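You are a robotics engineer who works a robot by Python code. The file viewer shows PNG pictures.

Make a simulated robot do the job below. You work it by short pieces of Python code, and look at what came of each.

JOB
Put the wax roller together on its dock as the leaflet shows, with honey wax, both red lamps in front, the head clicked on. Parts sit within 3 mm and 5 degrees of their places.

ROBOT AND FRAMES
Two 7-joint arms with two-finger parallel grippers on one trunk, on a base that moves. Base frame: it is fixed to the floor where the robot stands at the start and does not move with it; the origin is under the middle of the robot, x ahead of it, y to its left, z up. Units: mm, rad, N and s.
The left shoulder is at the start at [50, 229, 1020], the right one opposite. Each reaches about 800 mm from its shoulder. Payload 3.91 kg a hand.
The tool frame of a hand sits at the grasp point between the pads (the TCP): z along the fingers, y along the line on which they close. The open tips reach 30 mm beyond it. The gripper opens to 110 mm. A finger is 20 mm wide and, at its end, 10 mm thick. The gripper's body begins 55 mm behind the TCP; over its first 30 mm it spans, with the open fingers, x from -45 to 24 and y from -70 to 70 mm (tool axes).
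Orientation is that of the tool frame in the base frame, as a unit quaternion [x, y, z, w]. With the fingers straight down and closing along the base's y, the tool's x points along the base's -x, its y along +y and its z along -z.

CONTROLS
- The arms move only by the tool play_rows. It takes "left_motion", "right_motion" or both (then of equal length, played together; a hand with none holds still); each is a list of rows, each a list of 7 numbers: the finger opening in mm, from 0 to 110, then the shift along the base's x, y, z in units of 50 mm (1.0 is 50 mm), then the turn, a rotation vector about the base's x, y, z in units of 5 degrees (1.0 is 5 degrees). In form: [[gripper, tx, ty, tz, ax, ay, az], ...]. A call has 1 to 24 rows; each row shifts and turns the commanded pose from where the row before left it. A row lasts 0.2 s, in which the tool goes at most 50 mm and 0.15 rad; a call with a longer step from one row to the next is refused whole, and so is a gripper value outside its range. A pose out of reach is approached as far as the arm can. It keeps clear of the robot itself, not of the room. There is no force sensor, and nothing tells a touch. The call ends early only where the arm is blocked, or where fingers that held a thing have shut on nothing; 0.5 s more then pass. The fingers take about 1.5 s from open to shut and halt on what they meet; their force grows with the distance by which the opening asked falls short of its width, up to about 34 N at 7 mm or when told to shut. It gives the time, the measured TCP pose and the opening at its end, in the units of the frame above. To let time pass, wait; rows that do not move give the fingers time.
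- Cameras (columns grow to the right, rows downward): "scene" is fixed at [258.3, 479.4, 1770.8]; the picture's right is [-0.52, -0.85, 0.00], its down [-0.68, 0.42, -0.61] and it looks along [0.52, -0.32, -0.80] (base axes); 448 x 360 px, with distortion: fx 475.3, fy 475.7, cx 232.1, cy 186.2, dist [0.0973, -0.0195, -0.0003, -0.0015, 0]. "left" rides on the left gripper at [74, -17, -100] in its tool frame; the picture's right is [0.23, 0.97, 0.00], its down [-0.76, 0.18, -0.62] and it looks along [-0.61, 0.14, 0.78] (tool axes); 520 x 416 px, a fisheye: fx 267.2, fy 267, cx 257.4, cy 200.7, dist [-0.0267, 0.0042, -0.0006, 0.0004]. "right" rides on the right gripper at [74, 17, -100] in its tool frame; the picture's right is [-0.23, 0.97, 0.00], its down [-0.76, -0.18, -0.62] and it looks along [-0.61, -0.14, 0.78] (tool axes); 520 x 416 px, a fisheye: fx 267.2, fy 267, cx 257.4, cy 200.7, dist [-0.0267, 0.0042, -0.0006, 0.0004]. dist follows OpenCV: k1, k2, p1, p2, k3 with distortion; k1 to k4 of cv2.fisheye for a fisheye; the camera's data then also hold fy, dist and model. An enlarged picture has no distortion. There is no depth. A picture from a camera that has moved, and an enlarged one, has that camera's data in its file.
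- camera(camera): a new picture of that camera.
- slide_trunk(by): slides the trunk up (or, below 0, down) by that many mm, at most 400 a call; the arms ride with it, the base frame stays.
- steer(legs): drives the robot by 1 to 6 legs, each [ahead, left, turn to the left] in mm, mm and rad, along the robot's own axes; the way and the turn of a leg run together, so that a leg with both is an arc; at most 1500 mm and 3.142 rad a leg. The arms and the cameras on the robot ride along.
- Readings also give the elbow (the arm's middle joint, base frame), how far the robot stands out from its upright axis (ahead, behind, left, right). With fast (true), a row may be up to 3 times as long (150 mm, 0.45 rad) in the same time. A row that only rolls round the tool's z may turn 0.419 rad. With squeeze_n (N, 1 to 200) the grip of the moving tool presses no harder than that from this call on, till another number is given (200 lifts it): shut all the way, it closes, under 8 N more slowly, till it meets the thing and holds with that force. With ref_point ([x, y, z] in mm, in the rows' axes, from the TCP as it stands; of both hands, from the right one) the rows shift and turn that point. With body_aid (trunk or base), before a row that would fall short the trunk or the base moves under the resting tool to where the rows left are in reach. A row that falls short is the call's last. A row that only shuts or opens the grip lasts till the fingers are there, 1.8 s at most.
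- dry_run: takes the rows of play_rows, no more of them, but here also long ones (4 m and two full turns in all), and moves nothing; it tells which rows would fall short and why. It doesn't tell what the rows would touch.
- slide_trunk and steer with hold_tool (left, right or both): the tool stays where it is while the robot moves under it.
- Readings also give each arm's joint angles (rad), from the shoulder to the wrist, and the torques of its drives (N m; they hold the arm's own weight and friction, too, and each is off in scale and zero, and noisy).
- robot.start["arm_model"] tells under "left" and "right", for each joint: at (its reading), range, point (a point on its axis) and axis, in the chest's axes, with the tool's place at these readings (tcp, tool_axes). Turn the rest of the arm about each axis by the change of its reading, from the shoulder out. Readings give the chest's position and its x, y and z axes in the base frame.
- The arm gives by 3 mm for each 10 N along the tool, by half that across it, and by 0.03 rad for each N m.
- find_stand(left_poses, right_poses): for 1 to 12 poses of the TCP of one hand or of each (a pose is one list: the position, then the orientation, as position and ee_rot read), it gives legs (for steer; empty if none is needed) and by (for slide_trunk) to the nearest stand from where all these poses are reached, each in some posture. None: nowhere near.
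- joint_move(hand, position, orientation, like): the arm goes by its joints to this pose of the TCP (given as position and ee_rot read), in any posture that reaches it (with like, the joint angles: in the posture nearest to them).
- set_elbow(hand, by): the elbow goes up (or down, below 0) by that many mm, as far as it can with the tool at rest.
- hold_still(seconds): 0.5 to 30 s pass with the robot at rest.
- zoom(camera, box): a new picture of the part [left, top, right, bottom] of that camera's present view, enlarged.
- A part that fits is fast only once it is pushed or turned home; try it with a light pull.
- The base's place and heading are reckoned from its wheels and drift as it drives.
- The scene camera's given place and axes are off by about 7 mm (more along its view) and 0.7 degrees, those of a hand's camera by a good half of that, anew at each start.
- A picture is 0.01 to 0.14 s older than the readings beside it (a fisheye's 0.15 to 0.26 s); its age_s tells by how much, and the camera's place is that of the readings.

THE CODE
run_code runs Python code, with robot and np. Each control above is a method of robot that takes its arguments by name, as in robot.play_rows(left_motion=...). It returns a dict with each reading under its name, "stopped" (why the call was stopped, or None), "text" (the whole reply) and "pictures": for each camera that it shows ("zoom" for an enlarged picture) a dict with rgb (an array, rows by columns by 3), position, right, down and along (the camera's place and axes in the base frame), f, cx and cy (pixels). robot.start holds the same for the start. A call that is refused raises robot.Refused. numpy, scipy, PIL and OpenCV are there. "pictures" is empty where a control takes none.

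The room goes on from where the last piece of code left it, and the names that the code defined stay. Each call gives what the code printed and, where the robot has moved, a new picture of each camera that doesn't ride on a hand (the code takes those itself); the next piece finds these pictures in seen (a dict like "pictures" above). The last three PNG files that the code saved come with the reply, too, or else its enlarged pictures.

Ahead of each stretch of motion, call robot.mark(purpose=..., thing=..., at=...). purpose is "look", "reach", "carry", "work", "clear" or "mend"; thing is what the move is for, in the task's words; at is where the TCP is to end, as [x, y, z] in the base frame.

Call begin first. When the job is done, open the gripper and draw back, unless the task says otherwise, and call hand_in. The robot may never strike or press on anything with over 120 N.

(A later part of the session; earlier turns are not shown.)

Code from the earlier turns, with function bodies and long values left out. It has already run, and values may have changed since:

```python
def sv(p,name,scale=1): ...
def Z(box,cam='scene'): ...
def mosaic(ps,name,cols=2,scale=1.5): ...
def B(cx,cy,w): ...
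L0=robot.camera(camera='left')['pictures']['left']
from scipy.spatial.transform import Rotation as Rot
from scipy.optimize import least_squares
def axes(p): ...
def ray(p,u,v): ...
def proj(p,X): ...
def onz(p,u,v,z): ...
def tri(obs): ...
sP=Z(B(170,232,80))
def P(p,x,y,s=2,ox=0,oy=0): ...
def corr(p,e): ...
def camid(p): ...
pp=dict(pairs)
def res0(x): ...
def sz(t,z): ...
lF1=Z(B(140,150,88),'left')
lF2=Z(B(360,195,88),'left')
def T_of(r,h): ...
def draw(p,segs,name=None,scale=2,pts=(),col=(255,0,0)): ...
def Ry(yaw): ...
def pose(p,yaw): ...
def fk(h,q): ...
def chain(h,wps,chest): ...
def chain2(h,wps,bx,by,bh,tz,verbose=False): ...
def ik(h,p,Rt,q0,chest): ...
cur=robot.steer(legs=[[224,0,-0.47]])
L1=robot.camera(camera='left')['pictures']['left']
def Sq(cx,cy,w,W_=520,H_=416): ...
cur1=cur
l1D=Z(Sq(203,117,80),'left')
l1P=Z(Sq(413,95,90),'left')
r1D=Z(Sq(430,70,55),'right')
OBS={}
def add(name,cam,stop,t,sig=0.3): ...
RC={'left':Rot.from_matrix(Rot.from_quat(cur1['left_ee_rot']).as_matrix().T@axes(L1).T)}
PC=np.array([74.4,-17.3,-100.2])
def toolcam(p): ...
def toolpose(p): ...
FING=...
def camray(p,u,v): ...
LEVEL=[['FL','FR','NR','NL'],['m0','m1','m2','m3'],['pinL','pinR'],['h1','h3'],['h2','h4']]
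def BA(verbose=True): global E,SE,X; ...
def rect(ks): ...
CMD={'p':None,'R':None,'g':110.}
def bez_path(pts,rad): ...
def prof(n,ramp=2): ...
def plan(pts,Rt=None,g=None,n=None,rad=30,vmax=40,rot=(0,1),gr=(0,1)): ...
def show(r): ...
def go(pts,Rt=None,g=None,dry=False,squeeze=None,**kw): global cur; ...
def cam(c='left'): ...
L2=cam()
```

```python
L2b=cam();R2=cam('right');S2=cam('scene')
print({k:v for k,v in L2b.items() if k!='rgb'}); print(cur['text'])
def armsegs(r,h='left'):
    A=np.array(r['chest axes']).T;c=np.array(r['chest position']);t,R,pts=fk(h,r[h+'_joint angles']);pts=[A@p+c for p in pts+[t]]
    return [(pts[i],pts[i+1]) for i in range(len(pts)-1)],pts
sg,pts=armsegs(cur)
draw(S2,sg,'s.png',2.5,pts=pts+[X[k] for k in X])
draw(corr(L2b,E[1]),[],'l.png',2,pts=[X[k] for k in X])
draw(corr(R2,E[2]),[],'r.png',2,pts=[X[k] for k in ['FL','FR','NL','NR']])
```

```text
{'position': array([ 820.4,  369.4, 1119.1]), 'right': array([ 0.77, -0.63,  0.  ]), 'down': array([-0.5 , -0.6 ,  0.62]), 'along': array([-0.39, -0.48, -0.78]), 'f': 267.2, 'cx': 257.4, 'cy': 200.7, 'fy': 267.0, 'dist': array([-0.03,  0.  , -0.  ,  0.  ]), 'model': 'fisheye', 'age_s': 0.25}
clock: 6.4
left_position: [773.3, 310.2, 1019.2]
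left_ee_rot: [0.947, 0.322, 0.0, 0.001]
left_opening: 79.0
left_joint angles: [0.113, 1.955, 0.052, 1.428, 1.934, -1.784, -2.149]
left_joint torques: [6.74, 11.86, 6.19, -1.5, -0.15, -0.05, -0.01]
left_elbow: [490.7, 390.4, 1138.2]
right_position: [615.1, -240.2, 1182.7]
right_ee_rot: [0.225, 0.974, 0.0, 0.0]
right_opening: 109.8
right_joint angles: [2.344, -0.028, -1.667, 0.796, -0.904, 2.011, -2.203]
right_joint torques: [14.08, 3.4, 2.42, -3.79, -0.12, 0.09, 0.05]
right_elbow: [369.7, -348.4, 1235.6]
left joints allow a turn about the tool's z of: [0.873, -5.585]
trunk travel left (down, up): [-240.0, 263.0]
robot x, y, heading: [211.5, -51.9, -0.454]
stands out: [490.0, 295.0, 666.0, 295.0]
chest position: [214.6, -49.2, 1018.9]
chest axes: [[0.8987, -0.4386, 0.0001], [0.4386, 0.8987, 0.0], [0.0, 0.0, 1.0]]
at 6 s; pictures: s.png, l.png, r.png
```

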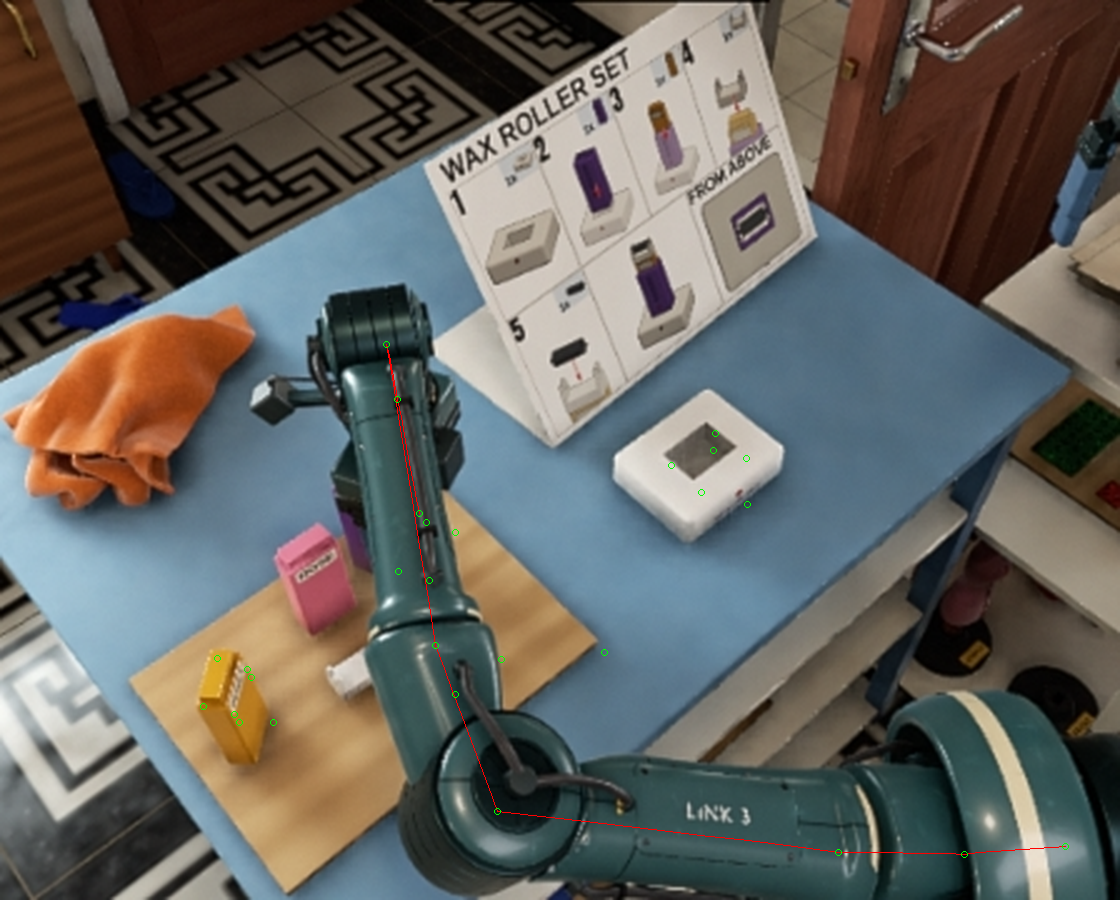

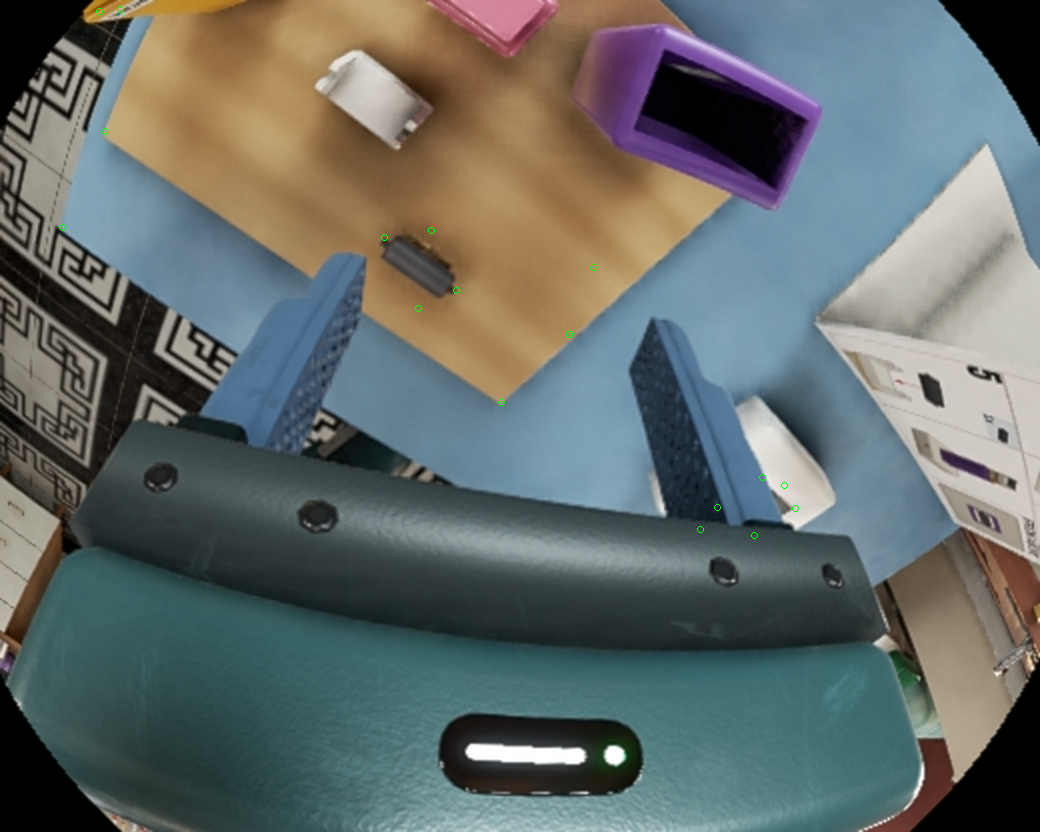

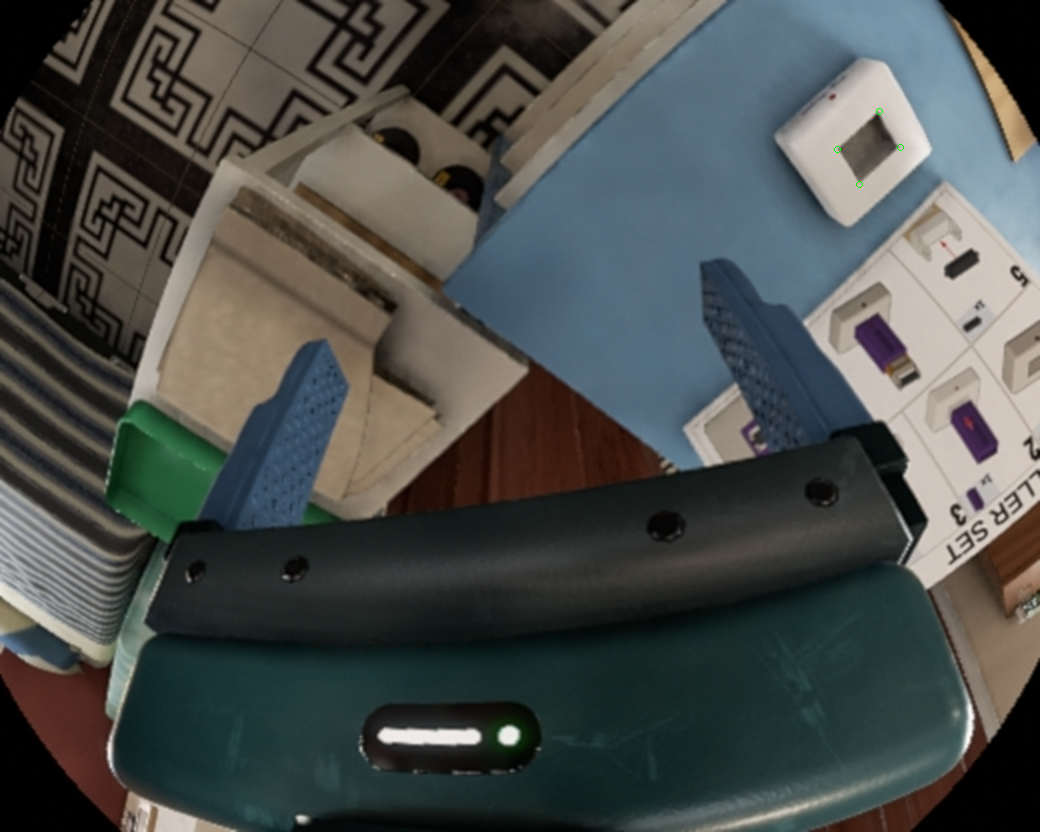

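```python
l2P=Z(Sq(352,65,130),'left'); l2H=Z(Sq(187,50,76),'left'); l2R=Z(Sq(209,133,70),'left'); r2D=Z(Sq(430,70,55),'right')
sv(l2P,'a.png',2);sv(l2H,'b.png',2);sv(l2R,'c.png',2)
```

```text
at 6 s; pictures: a.png, b.png, c.png
```

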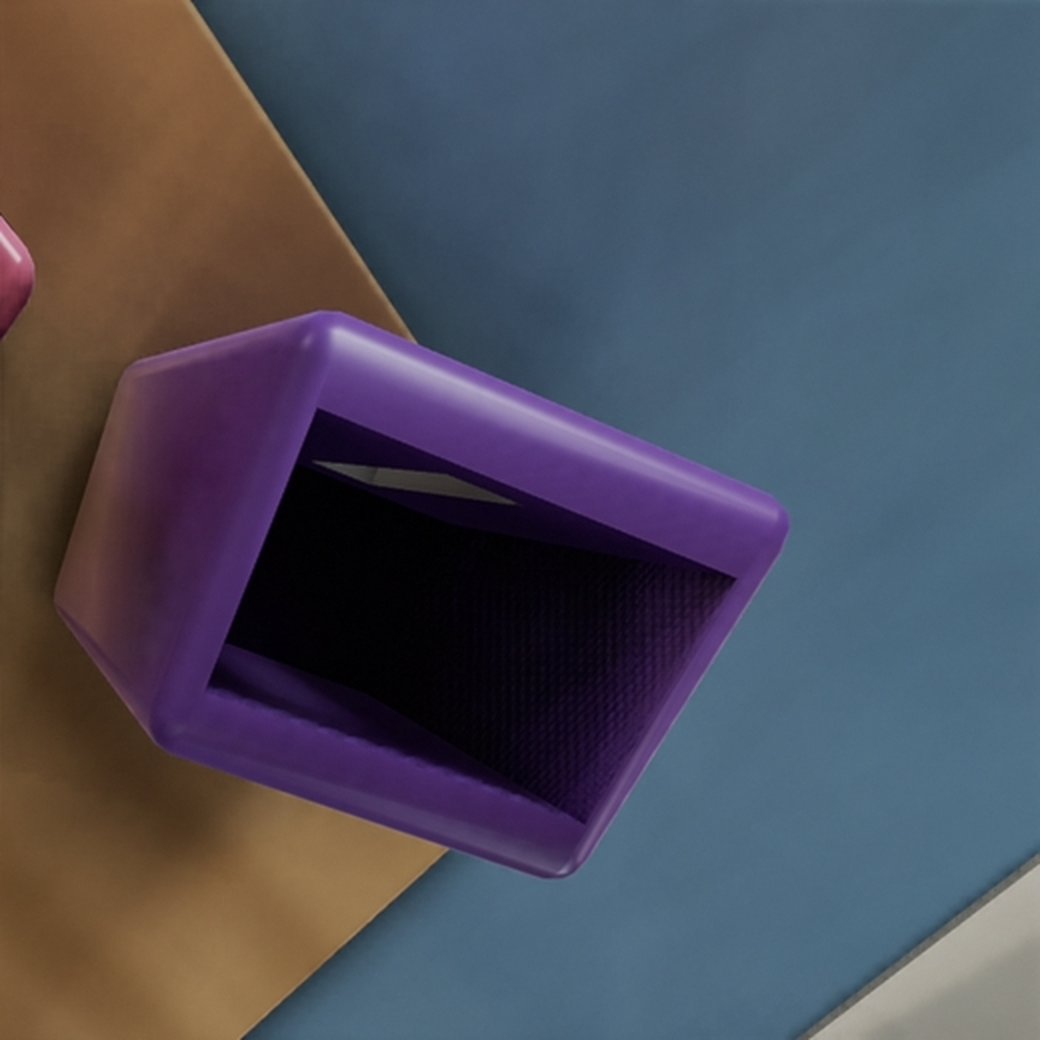

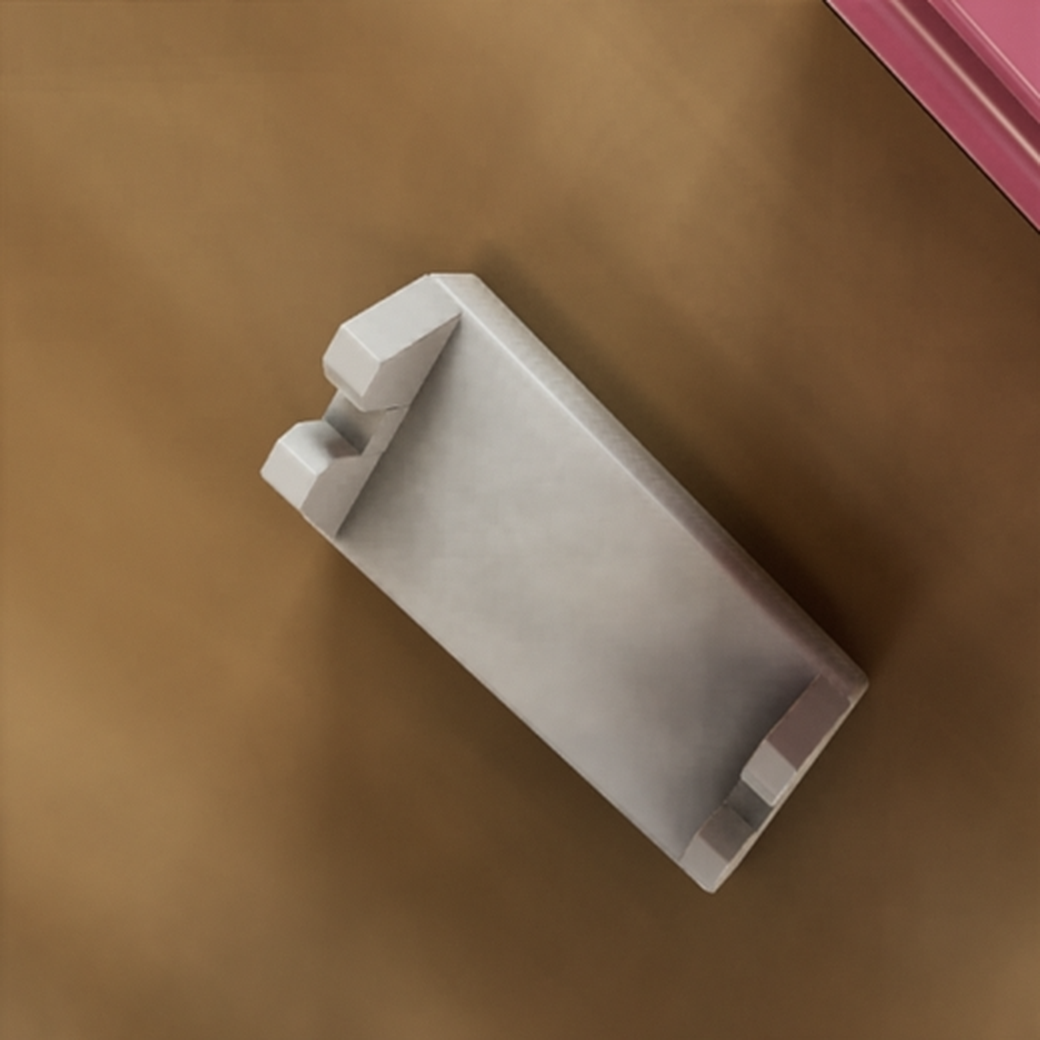

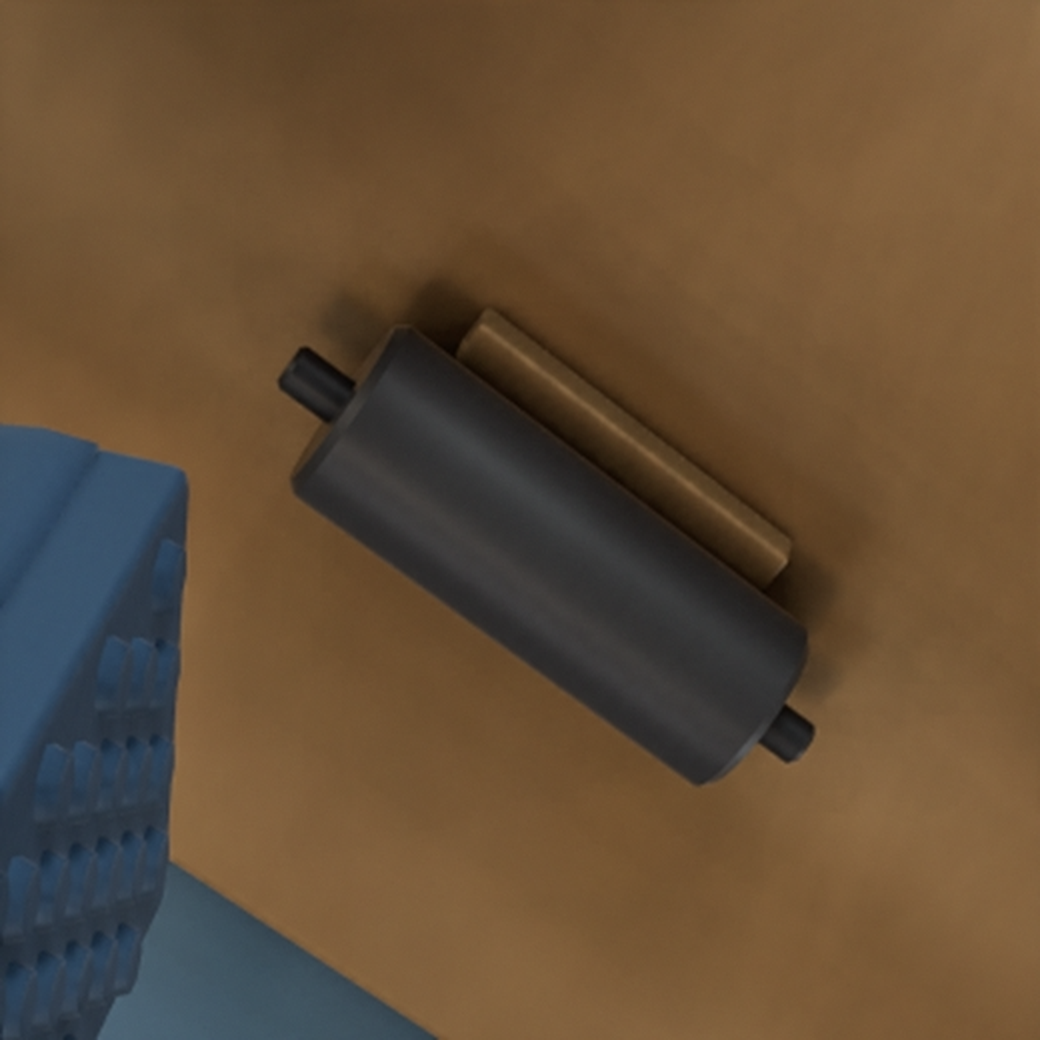

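```python
add('pinL',1,2,P(l2R,290,366),0.3);add('pinR',1,2,P(l2R,804,746),0.3)
add('boardNR',1,2,P(L2,502,404),1.5);add('boardNL',1,2,P(L2,104,136),1.5)
for k,a,b in [('dFL',(463,313),(768,417)),('dNL',(336,539),(797,284)),('pFL',(381,362),(838,402)),('pNL',(302,511),(857,316))]:
    add(k,1,2,P(l2H,*a),0.2);add(k,1,1,P(l1P,*b),0.3)
LEVEL+=[['dFL','dNL'],['pFL','pNL']]
BA()
def C(p,c=1): return corr(p,E[c])
def oz(t,z,c=1): return onz(C(t[0],c),t[1],t[2],z)
zt=rect(['m2','m3','m0','m1'])[2]
for k,xy in dict(n0=(318,408),n1=(207,688),n2=(586,823),n3=(738,578)).items(): X[k]=oz(P(l2P,*xy),zt)
hc=rect(['n2','n3','n0','n1'])
rect(['NR','FR','FL','NL'])
def boxsegs(c,yaw,sx,sy,z0,z1,R=None):
    R=Rot.from_euler('z',yaw,degrees=True) if R is None else R
    k=[(-1,-1),(1,-1),(1,1),(-1,1)]
    a=[np.array(c)+R.apply([i*sx/2,j*sy/2,z0]) for i,j in k];b=[np.array(c)+R.apply([i*sx/2,j*sy/2,z1]) for i,j in k]
    return [(a[i],a[i-1]) for i in range(4)]+([(b[i],b[i-1]) for i in range(4)]+[(a[i],b[i]) for i in range(4)] if z0!=z1 else [])
a=X['n0']-X['n3']+X['n1']-X['n2'];hy=np.degrees(np.arctan2(a[1],a[0]))-90
draw(C(l2P),boxsegs(hc,hy,38,56,0,-124),'a.png')
print(hy,'rose corner',oz(P(L2,510,56),950),oz(P(L2,558,8),950))
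```

```text
cost 28.076259178577892 
 [[ 4.37  3.   -3.77 -0.47  0.01  0.29]
 [ 1.55  2.07  4.89 -0.11  0.34 -0.37]
 [ 2.38 -1.15 -2.19  0.18  0.01 -0.32]] odo [ 0.53 -1.  ] -0.2155912803175742 fing [-0.1  -0.28]
(1, 0) [-0.04  0.11 -0.04] [0.03 0.02 0.01]
(1, 1) [-0.1  -0.15  0.07] [-0.04 -0.01  0.01]
(1, 2) [ 0.11 -0.03 -0.05] [-0.01 -0.02 -0.01]
(2, 0) [ 0.08 -0.11 -0.08] [-0.04 -0.01 -0.01]
(2, 1) [-0.02  0.19  0.09] [0.04 0.   0.03]
FL [792.23  53.09 881.15] [0.2  0.2  0.08 0.09]
FR [802.59  -4.81 881.04] [0.23 0.11 0.11 0.03]
NR [762.28 -12.1  880.92] [0.19 0.21 0.06 0.14]
NL [752.06  45.81 880.78] [0.25 0.3  0.09 0.1 ]
lamp [725.51  11.32 867.92] [0.19 0.14 0.05 0.03]
FRbot [801.55  -4.67 856.14] [0.17 0.17]
h1 [729.48 491.19 947.25] [0.56 0.56]
h2 [729.15 491.02 933.76] [0. 0.]
h3 [759.82 469.39 947.09] [0.2 0.2]
h4 [759.71 469.62 933.29] [0.37 0.37]
hb [762.09 468.23 849.37] [0.25 0.25]
htop [771.94 485.28 961.22] [0.08 0.08]
htop2 [739.57 507.56 961.24] [0.19 0.19]
pinR [710.28 281.82 855.77] [0.2  0.38 0.13 0.04]
pinL [701.69 330.06 855.77] [0.42 0.38 0.67 0.39 0.08]
boardNR [674.83 200.06 846.06] [0.68 0.6  1.15 0.59]
boardNL [620.   511.86 846.11] [1.66 0.92 1.51 0.53]
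tabNL [527.45 514.12 837.34] [1.03 1.03]
m0 [764.77 337.24 969.72] [0.29 0.1 ]
m1 [743.93 320.94 970.7 ] [0.2  0.06]
m2 [774.56 282.36 969.23] [0.07 0.02]
m3 [794.49 297.57 969.8 ] [0.19 0.06]
dFL [762.78 409.17 862.49] [0.05 0.12]
dNL [739.04 405.94 862.89] [0.02 0.04]
pFL [758.08 408.66 879.23] [0.03 0.06]
pNL [743.43 406.6  879.04] [0.05 0.11]
centre [769.44 309.53 969.86] sides 25.76 49.41 angles 37.7 127.64
centre [854.36 313.53 969.86] sides 25.2 49.39 angles 34.51 124.65
centre [777.29  20.5  880.97] sides 40.89 58.81 angles 10.26 100.08
34.64840269225144 rose corner [815.55 362.82 950.  ] [836.27 366.39 950.  ]
at 6 s; pictures: a.png
```

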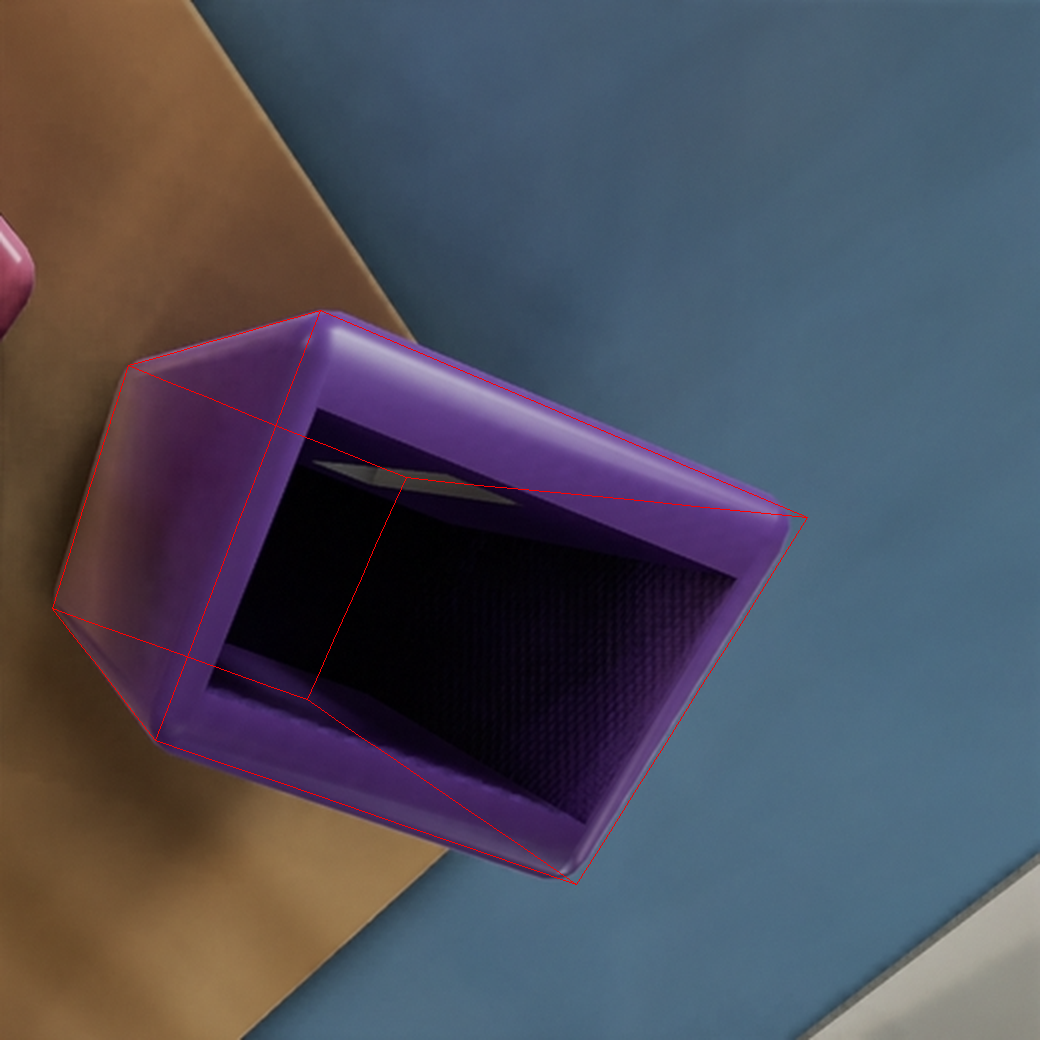

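```python
CMD['p']=toolpose(L2)[0]
robot.mark(purpose='reach',thing='purple heater',at=[854,314,960])
go([[850,313.3,1016],[854.4,313.5,1009]],Ry(34.6-180),72,rad=12,vmax=30)
L3=cam();print(toolpose(L3)[0])
def ZX(Xp,w,c='left',full=None):
    full=full or cam(c);i=['scene','left','right'].index(c);u,v=proj(C(full,i),Xp)[0]
    return Z(Sq(u,v,w) if i else [float(x) for x in B(u,v,w)],c)
l3P=ZX(hc+[0,0,-45],170,full=L3)
draw(C(l3P),boxsegs(hc,hy,25.4,49.4,0,0),'a.png');sv(L3,'l.png',2)
```

```text
t 8.1 stopped None pos [ 854.5  314.4 1008.8] err [ 0.1  0.9 -0.2] rot err [-0.14  0.08  0.06] open 73.0 
 q [-0.466, 2.121, 0.309, 0.983, 2.094, -1.667, -2.433] tau [10.17, 10.8, 4.83, -2.36, -0.19, 0.09, 0.01] chest [214.6, -49.1, 1018.9]
[ 852.35  315.08 1008.61]
at 8 s; pictures: scene, a.png, l.png
```

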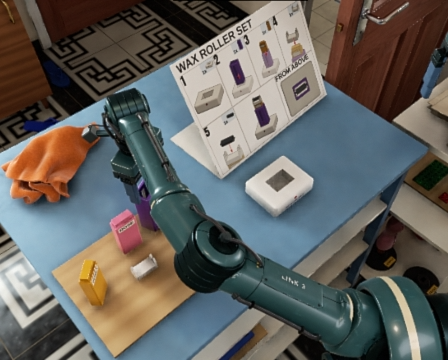

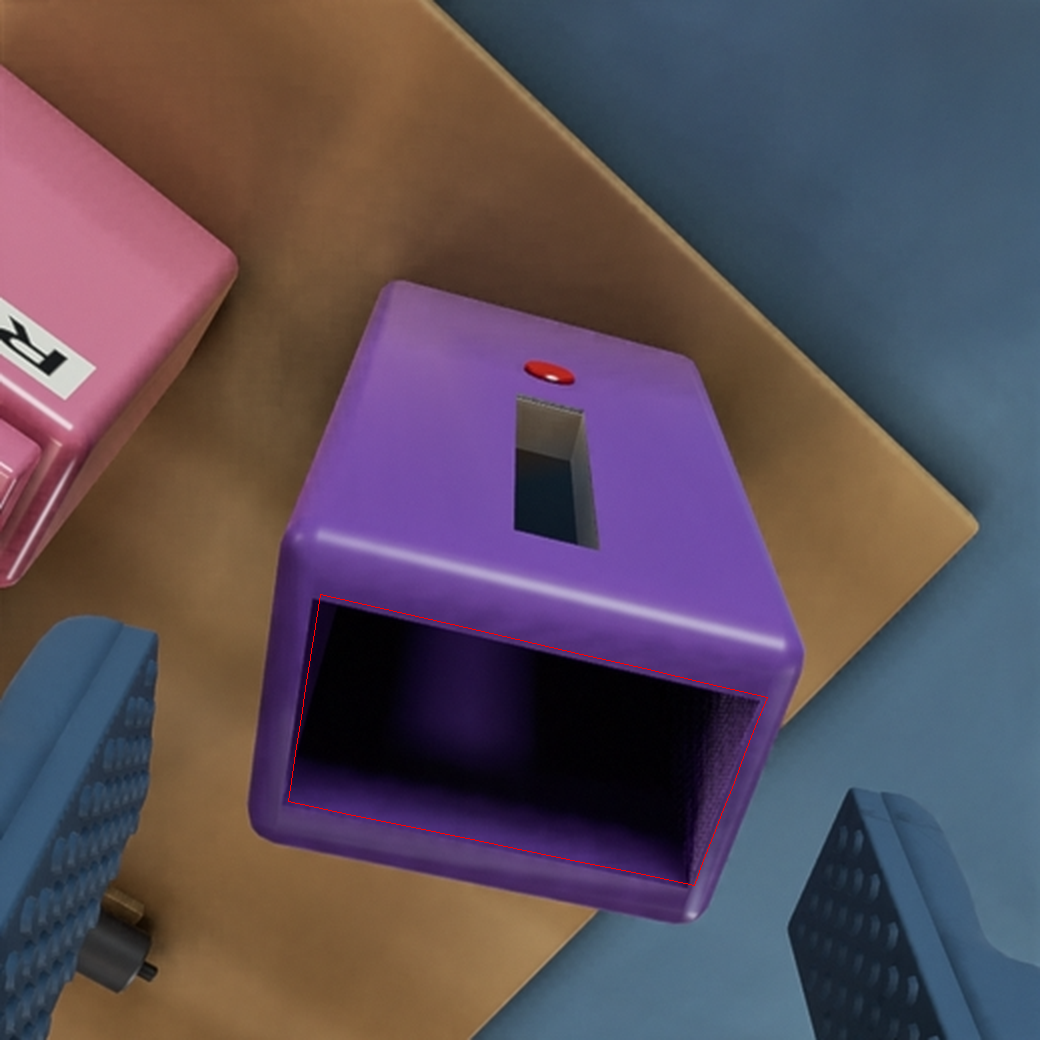

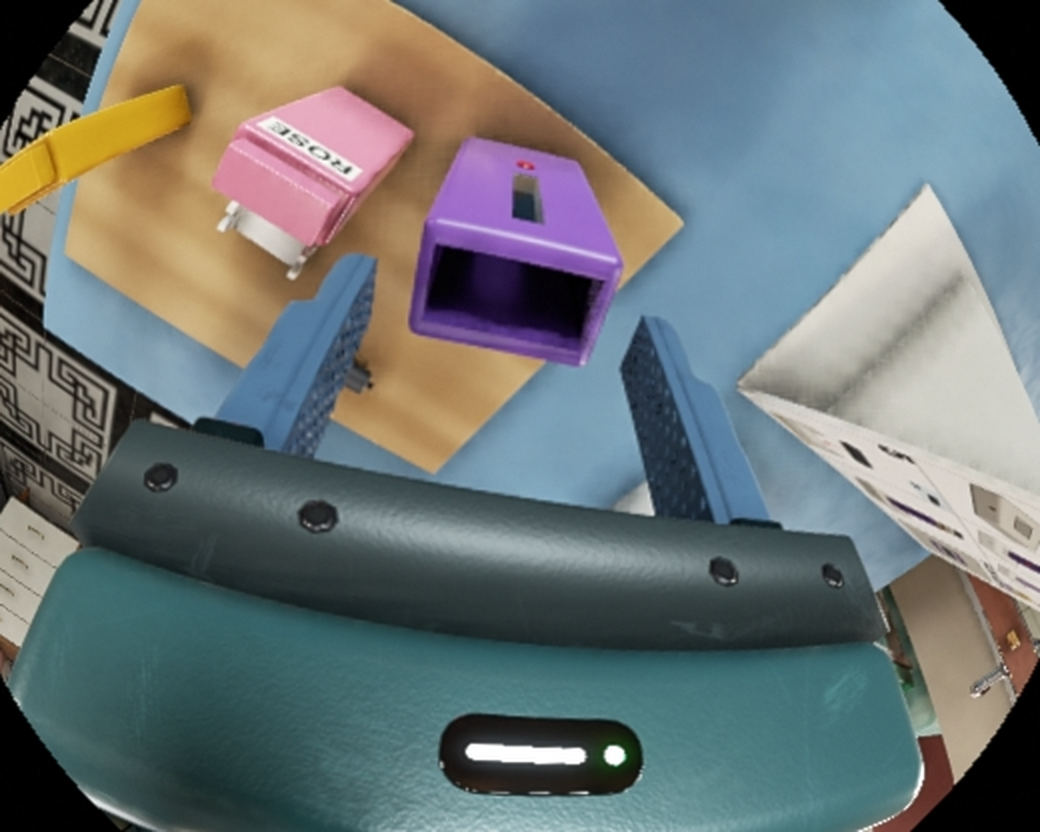

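```python
def TC(p): return corr(toolcam(p),E[1])
m=np.array([oz(P(l3P,*xy),zt) for xy in [(314,598),(283,805),(688,886),(759,700)]]);d=m.mean(0)-toolpose(L3)[0];print(m,d)
go([CMD['p']+[d[0],d[1],-20],CMD['p']+[d[0],d[1],-48]],vmax=18,rad=5)
def grip(g,squeeze=None,extra=0):
    global cur
    ex={} if squeeze is None else {'squeeze_n':squeeze}
    cur=robot.play_rows(left_motion=[[g,0,0,0,0,0,0]]*(1+extra),**ex);CMD['g']=g;show(cur)
grip(44)
L4=cam();print(toolpose(L4)[0]);l4P=Z(Sq(260,160,190),'left');sv(l4P,'a.png',2)
```

```text
[[849.99 341.21 969.86]
 [829.11 326.75 969.86]
 [857.36 286.44 969.86]
 [877.99 300.75 969.86]] [  1.26  -1.3  -38.74]
t 9.3 stopped None pos [855.3 312.3 961.6] err [-0.36  0.1   0.6 ] rot err [-0.03  0.11  0.09] open 73.0 
 q [-0.482, 2.054, 0.293, 1.086, 2.056, -1.571, -2.382] tau [10.17, 11.02, 5.53, -2.48, -0.1, 0.01, -0.05] chest [214.6, -49.2, 1018.9]
t 10.0 stopped None pos [855.3 312.4 961.6] err [-0.36  0.2   0.6 ] rot err [-0.03  0.11  0.09] open 57.5 
 q [-0.482, 2.054, 0.293, 1.086, 2.054, -1.571, -2.381] tau [9.62, 11.35, 5.63, -2.58, -0.07, 0.04, -0.03] chest [214.6, -49.2, 1018.9]
[852.78 312.58 962.98]
at 10 s; pictures: scene, a.png
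```

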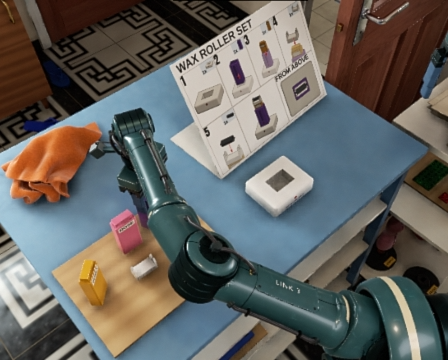

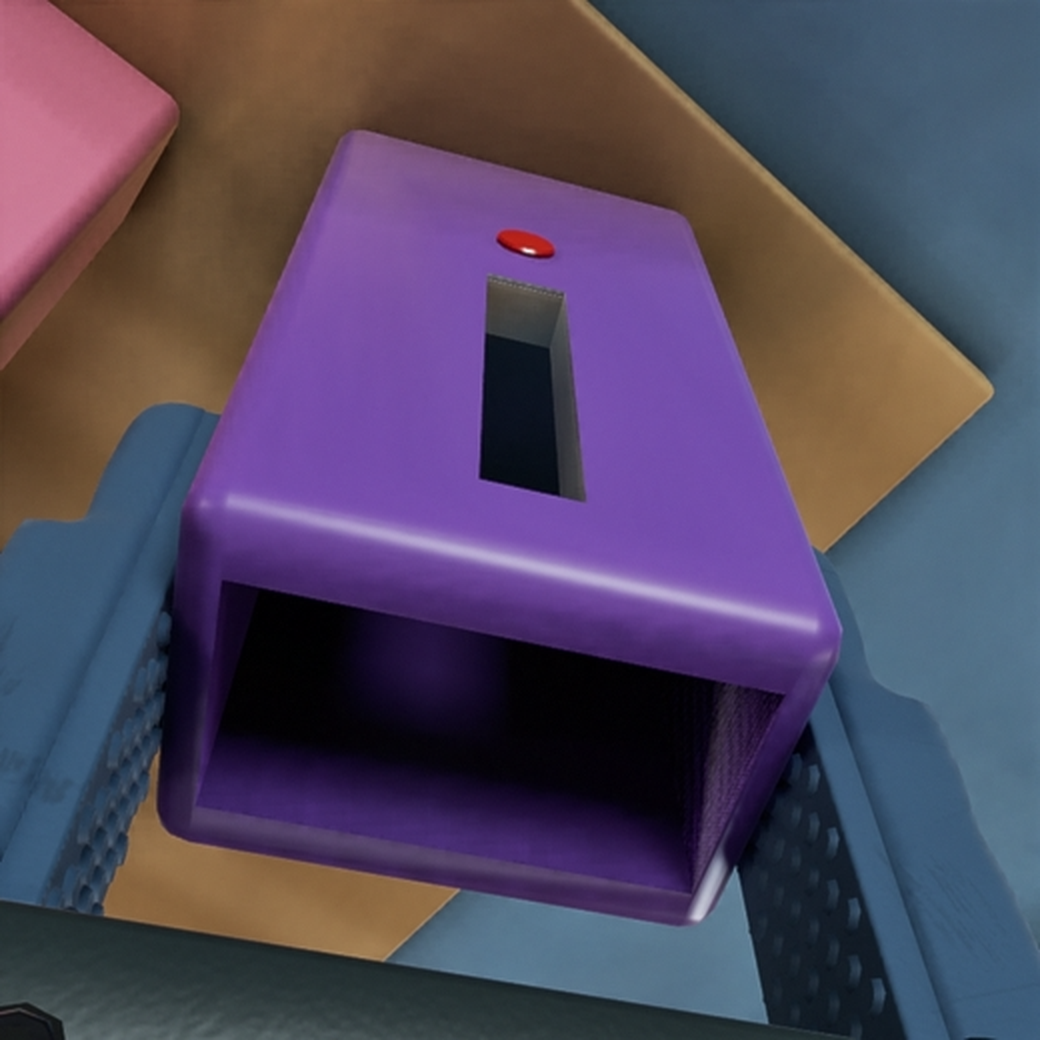

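```python
def tz(t,z): return onz(TC(t[0]),t[1],t[2],z)
def rectp(p):
    p=np.array(p);a=(p[1]-p[0]+p[2]-p[3])/2;b=(p[3]-p[0]+p[2]-p[1])/2
    print('centre',p.mean(0),'sides',np.linalg.norm(a).round(2),np.linalg.norm(b).round(2),'angles',np.degrees(np.arctan2(a[1],a[0])).round(2),np.degrees(np.arctan2(b[1],b[0])).round(2));return p.mean(0)
for z in (-7,-8.3,-9.5): rectp([tz(P(l4P,*xy),z) for xy in [(197,806),(221,581),(785,695),(691,894)]])
print(tz(P(l4P,365,130),113),tz(P(l4P,675,210),113))
draw(TC(l4P),boxsegs([0,0,0],0,39,56.5,-8.3,115.5)+boxsegs([0,0,0],0,25.4,49.4,-8.3,-8.3),'a.png')
p0=CMD['p'].copy()
DK=np.array([777.3,20.5,881.0]);DY=10.15
go([p0+[0,0,75],[785,55,1040],[DK[0]+1,DK[1],1030],[DK[0]+1,DK[1],1005]],Ry(DY),rad=[35,30,12],rot=(.13,.92),n=24,dry=True)
```

```text
centre [-0.25  0.09 -7.  ] sides 25.49 49.85 angles -0.12 90.14
centre [ 0.76 -0.12 -8.3 ] sides 25.13 49.14 angles -0.12 90.14
centre [ 1.7  -0.32 -9.5 ] sides 24.79 48.48 angles -0.12 90.14
[ 21.5  -24.67 113.  ] [ 21.53  25.36 113.  ]
24 every row is in reach
at 10 s; pictures: scene, a.png
```

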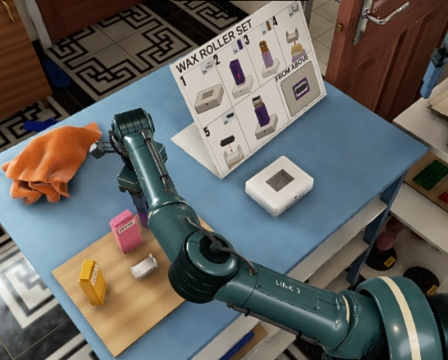

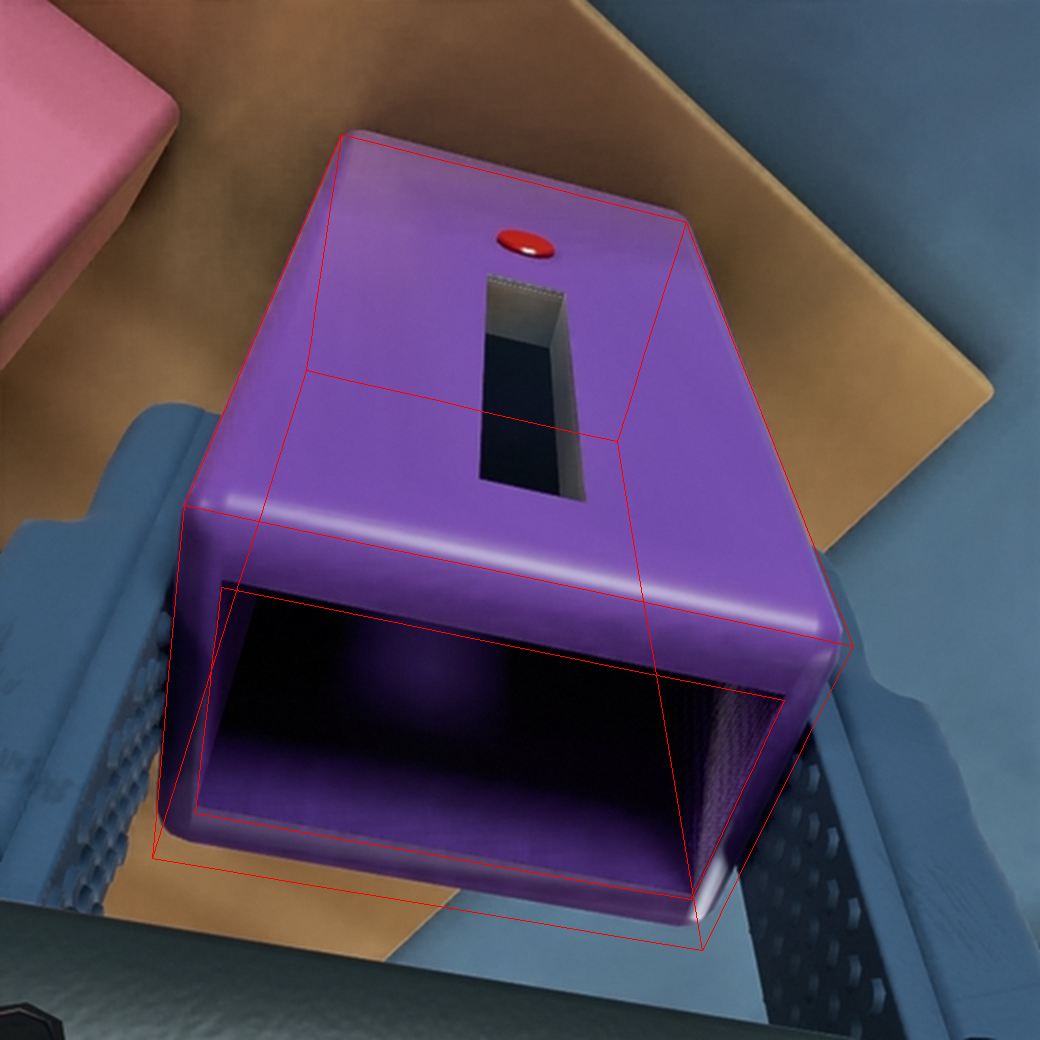

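```python
robot.mark(purpose='carry',thing='purple heater',at=[778,20,972])
CMD['p']=np.array([854.2,312.4,961.6]);p0=CMD['p'].copy()
go([p0+[0,0,75],[785,55,1040],[DK[0]+1.5,DK[1],1030],[DK[0]+1.5,DK[1]+.2,1004]],Ry(DY),rad=[35,30,12],rot=(.1,.94),n=24)
L5=cam();print(toolpose(L5)[0])
l5D=ZX(DK,110,full=L5);r5D=ZX(DK+[0,0,10],55,'right');s5D=ZX(DK+[0,0,10],74,'scene')
sv(l5D,'a.png',2);sv(r5D,'b.png',2);sv(s5D,'c.png',2)
```

```text
t 15.2 stopped None pos [ 779.    22.  1004.6] err [0.2 1.3 0.6] rot err [ 0.    0.   -0.05] open 57.2 
 q [-0.637, 2.384, 0.724, 1.522, 2.199, -1.52, 1.094] tau [12.86, 5.53, 6.02, -3.54, -0.08, 0.07, -0.1] chest [214.7, -49.2, 1018.7]
[ 779.94   22.5  1005.26]
at 15 s; pictures: scene, a.png, b.png, c.png
```

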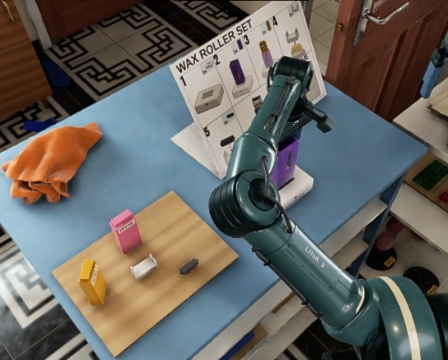

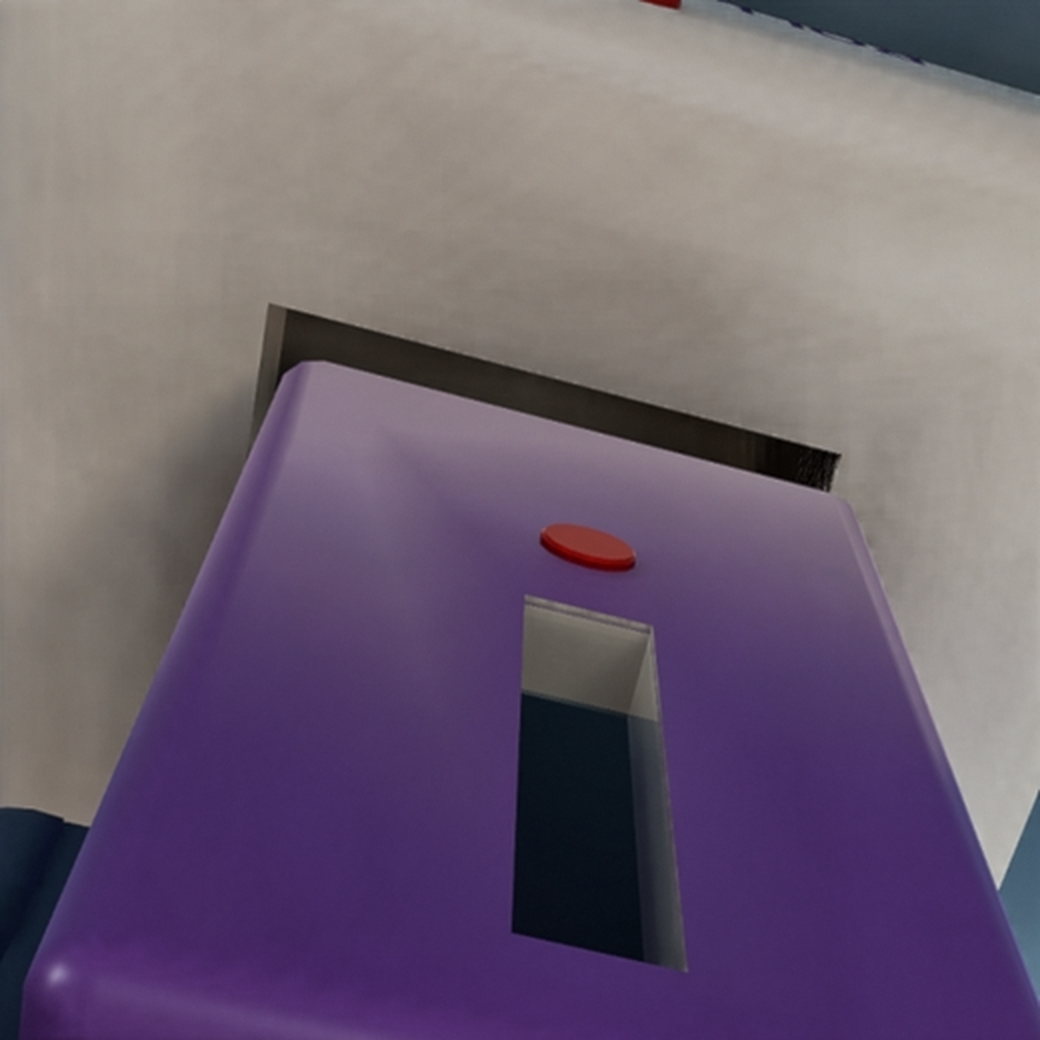

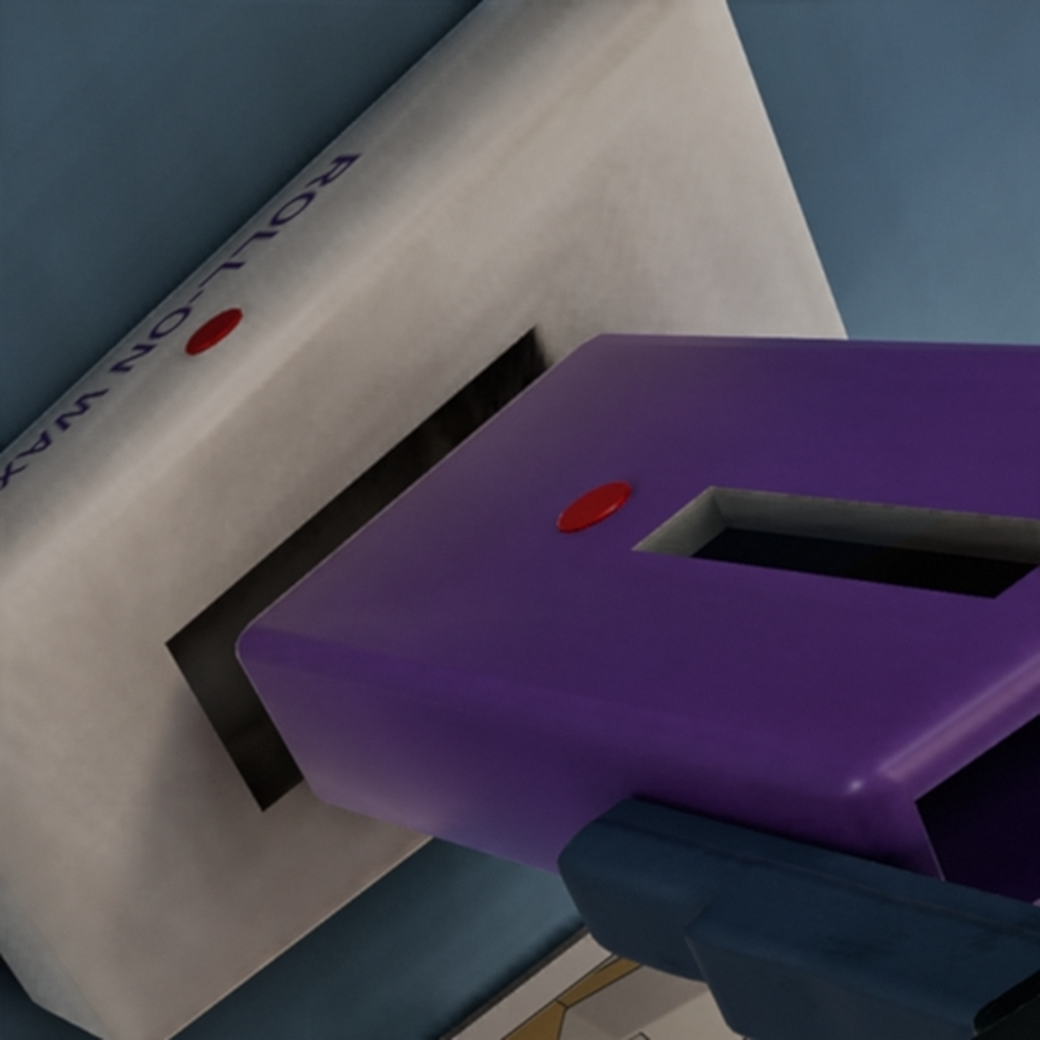

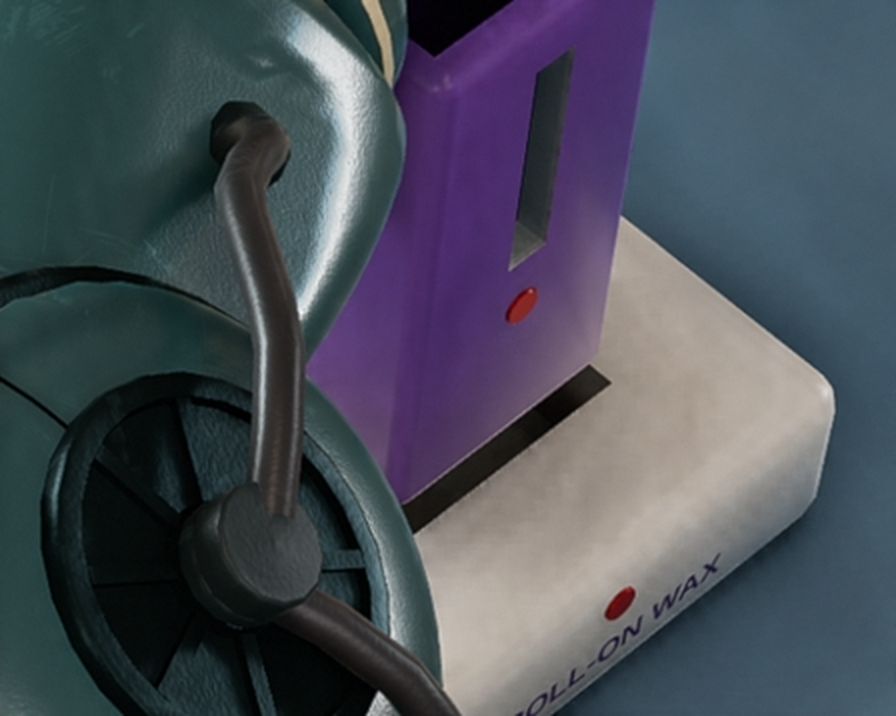

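```python
def align(p,c,known,ps=1.0,rs=0.002):
    q0=C(p,c)
    def f(e):
        q=corr(q0,e);r=[]
        for Xp,t in known:
            o,d=ray(q,t[1],t[2]);r+=list((np.eye(3)-np.outer(d,d))@(Xp-o)/0.15)
        return np.r_[r,e[:3]/ps,e[3:]/rs]
    s=least_squares(f,np.zeros(6),x_scale=[1,1,1,.002,.002,.002]);print('align',c,s.x[:3],np.degrees(s.x[3:]),round(s.cost,1));return corr(q0,s.x)
ql=align(l5D,1,[(X['NR'],P(l5D,269,303)),(X['NL'],P(l5D,842,454))])
qr=align(r5D,2,[(X['NR'],P(r5D,165,644)),(X['NL'],P(r5D,536,326)),(X['FR'],P(r5D,263,811)),(X['lamp'],P(r5D,214,332))])
qs=align(s5D,0,[(X['NR'],P(s5D,612,383)),(X['lamp'],P(s5D,620,603))],2,.003)
RD=Rot.from_euler('z',DY,degrees=True)
def dk(p): return RD.inv().apply(np.array(p)-DK)
for k,ob in dict(br=[P(ql,525,595),P(qr,632,550),P(qs,545,245)],bl=[P(ql,654,626),P(qr,710,486),P(qs,508,271)],tr=[P(ql,512,932),P(qr,996,598),P(qs,575,46)],tl=[P(ql,688,972),P(qs,537,73)],lamp=[P(ql,588,546),P(qr,594,507),P(qs,522,305)]).items():
    x,e=tri(ob);print(k,dk(x),e)
print('bottom front edge',[dk(onz(*P(ql,*xy),891)) for xy in [(330,362),(825,491)]],[dk(onz(*P(qr,*xy),891)) for xy in [(255,620),(585,343)]],[dk(onz(*P(qs,*xy),891)) for xy in [(412,497),(588,365)]])
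print('bottom side edge',[dk(onz(*P(qr,*xy),891)) for xy in [(241,667),(309,788)]])
```

```text
align 1 [ 0.68 -0.28 -0.62] [0.03 0.03 0.02] 0.6
align 2 [ 0.07 -0.03  0.41] [-0.07 -0.01 -0.02] 1.4
align 0 [ 0.72 -0.61  0.16] [ 0.07  0.1  -0.01] 0.4
br [-19.53  -2.52  64.59] [0.43, 0.31, 0.47]
bl [-19.65   7.34  64.8 ] [0.35, 0.21, 0.21]
tr [-19.64  -2.48 120.66] [0.65, 0.36, 0.54]
tl [-19.3    6.96 120.1 ] [0.45, 0.45]
lamp [-20.17   2.29  51.03] [0.3, 0.21, 0.2]
bottom front edge [array([-19.03, -22.28,  10.  ]), array([-18.94,  26.87,  10.  ])] [array([-18.33, -21.32,  10.  ]), array([-18.  ,  28.85,  10.  ])] [array([-18.71,  25.37,  10.  ]), array([-19.03, -22.76,  10.  ])]
bottom side edge [array([-12.91, -25.84,  10.  ]), array([ 15.79, -25.83,  10.  ])]
at 15 s; pictures: none, as the robot has not moved
```

```python
d=RD.apply([-0.5,-2.3,0]);p0=CMD['p'].copy()
go([p0+d+[0,0,-3],p0+d+[0,0,-13]],rad=1,n=5)
L6=cam();print(toolpose(L6)[0])
l6D=ZX(DK,110,full=L6);r6D=ZX(DK+[0,0,10],55,'right')
sv(l6D,'a.png',1.5);sv(r6D,'b.png',1.5)
```

```text
t 16.5 stopped None pos [780.3  17.2 993. ] err [ 1.59 -1.15  2.  ] rot err [ 0.24 -0.09 -0.17] open 57.2 
 q [-0.658, 2.389, 0.717, 1.534, 2.192, -1.491, 1.103] tau [11.39, 4.83, 5.5, -2.32, 0.18, 0.56, -0.01] chest [214.5, -49.0, 1018.8]
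[780.32  20.21 992.67]
at 17 s; pictures: scene, a.png, b.png
```

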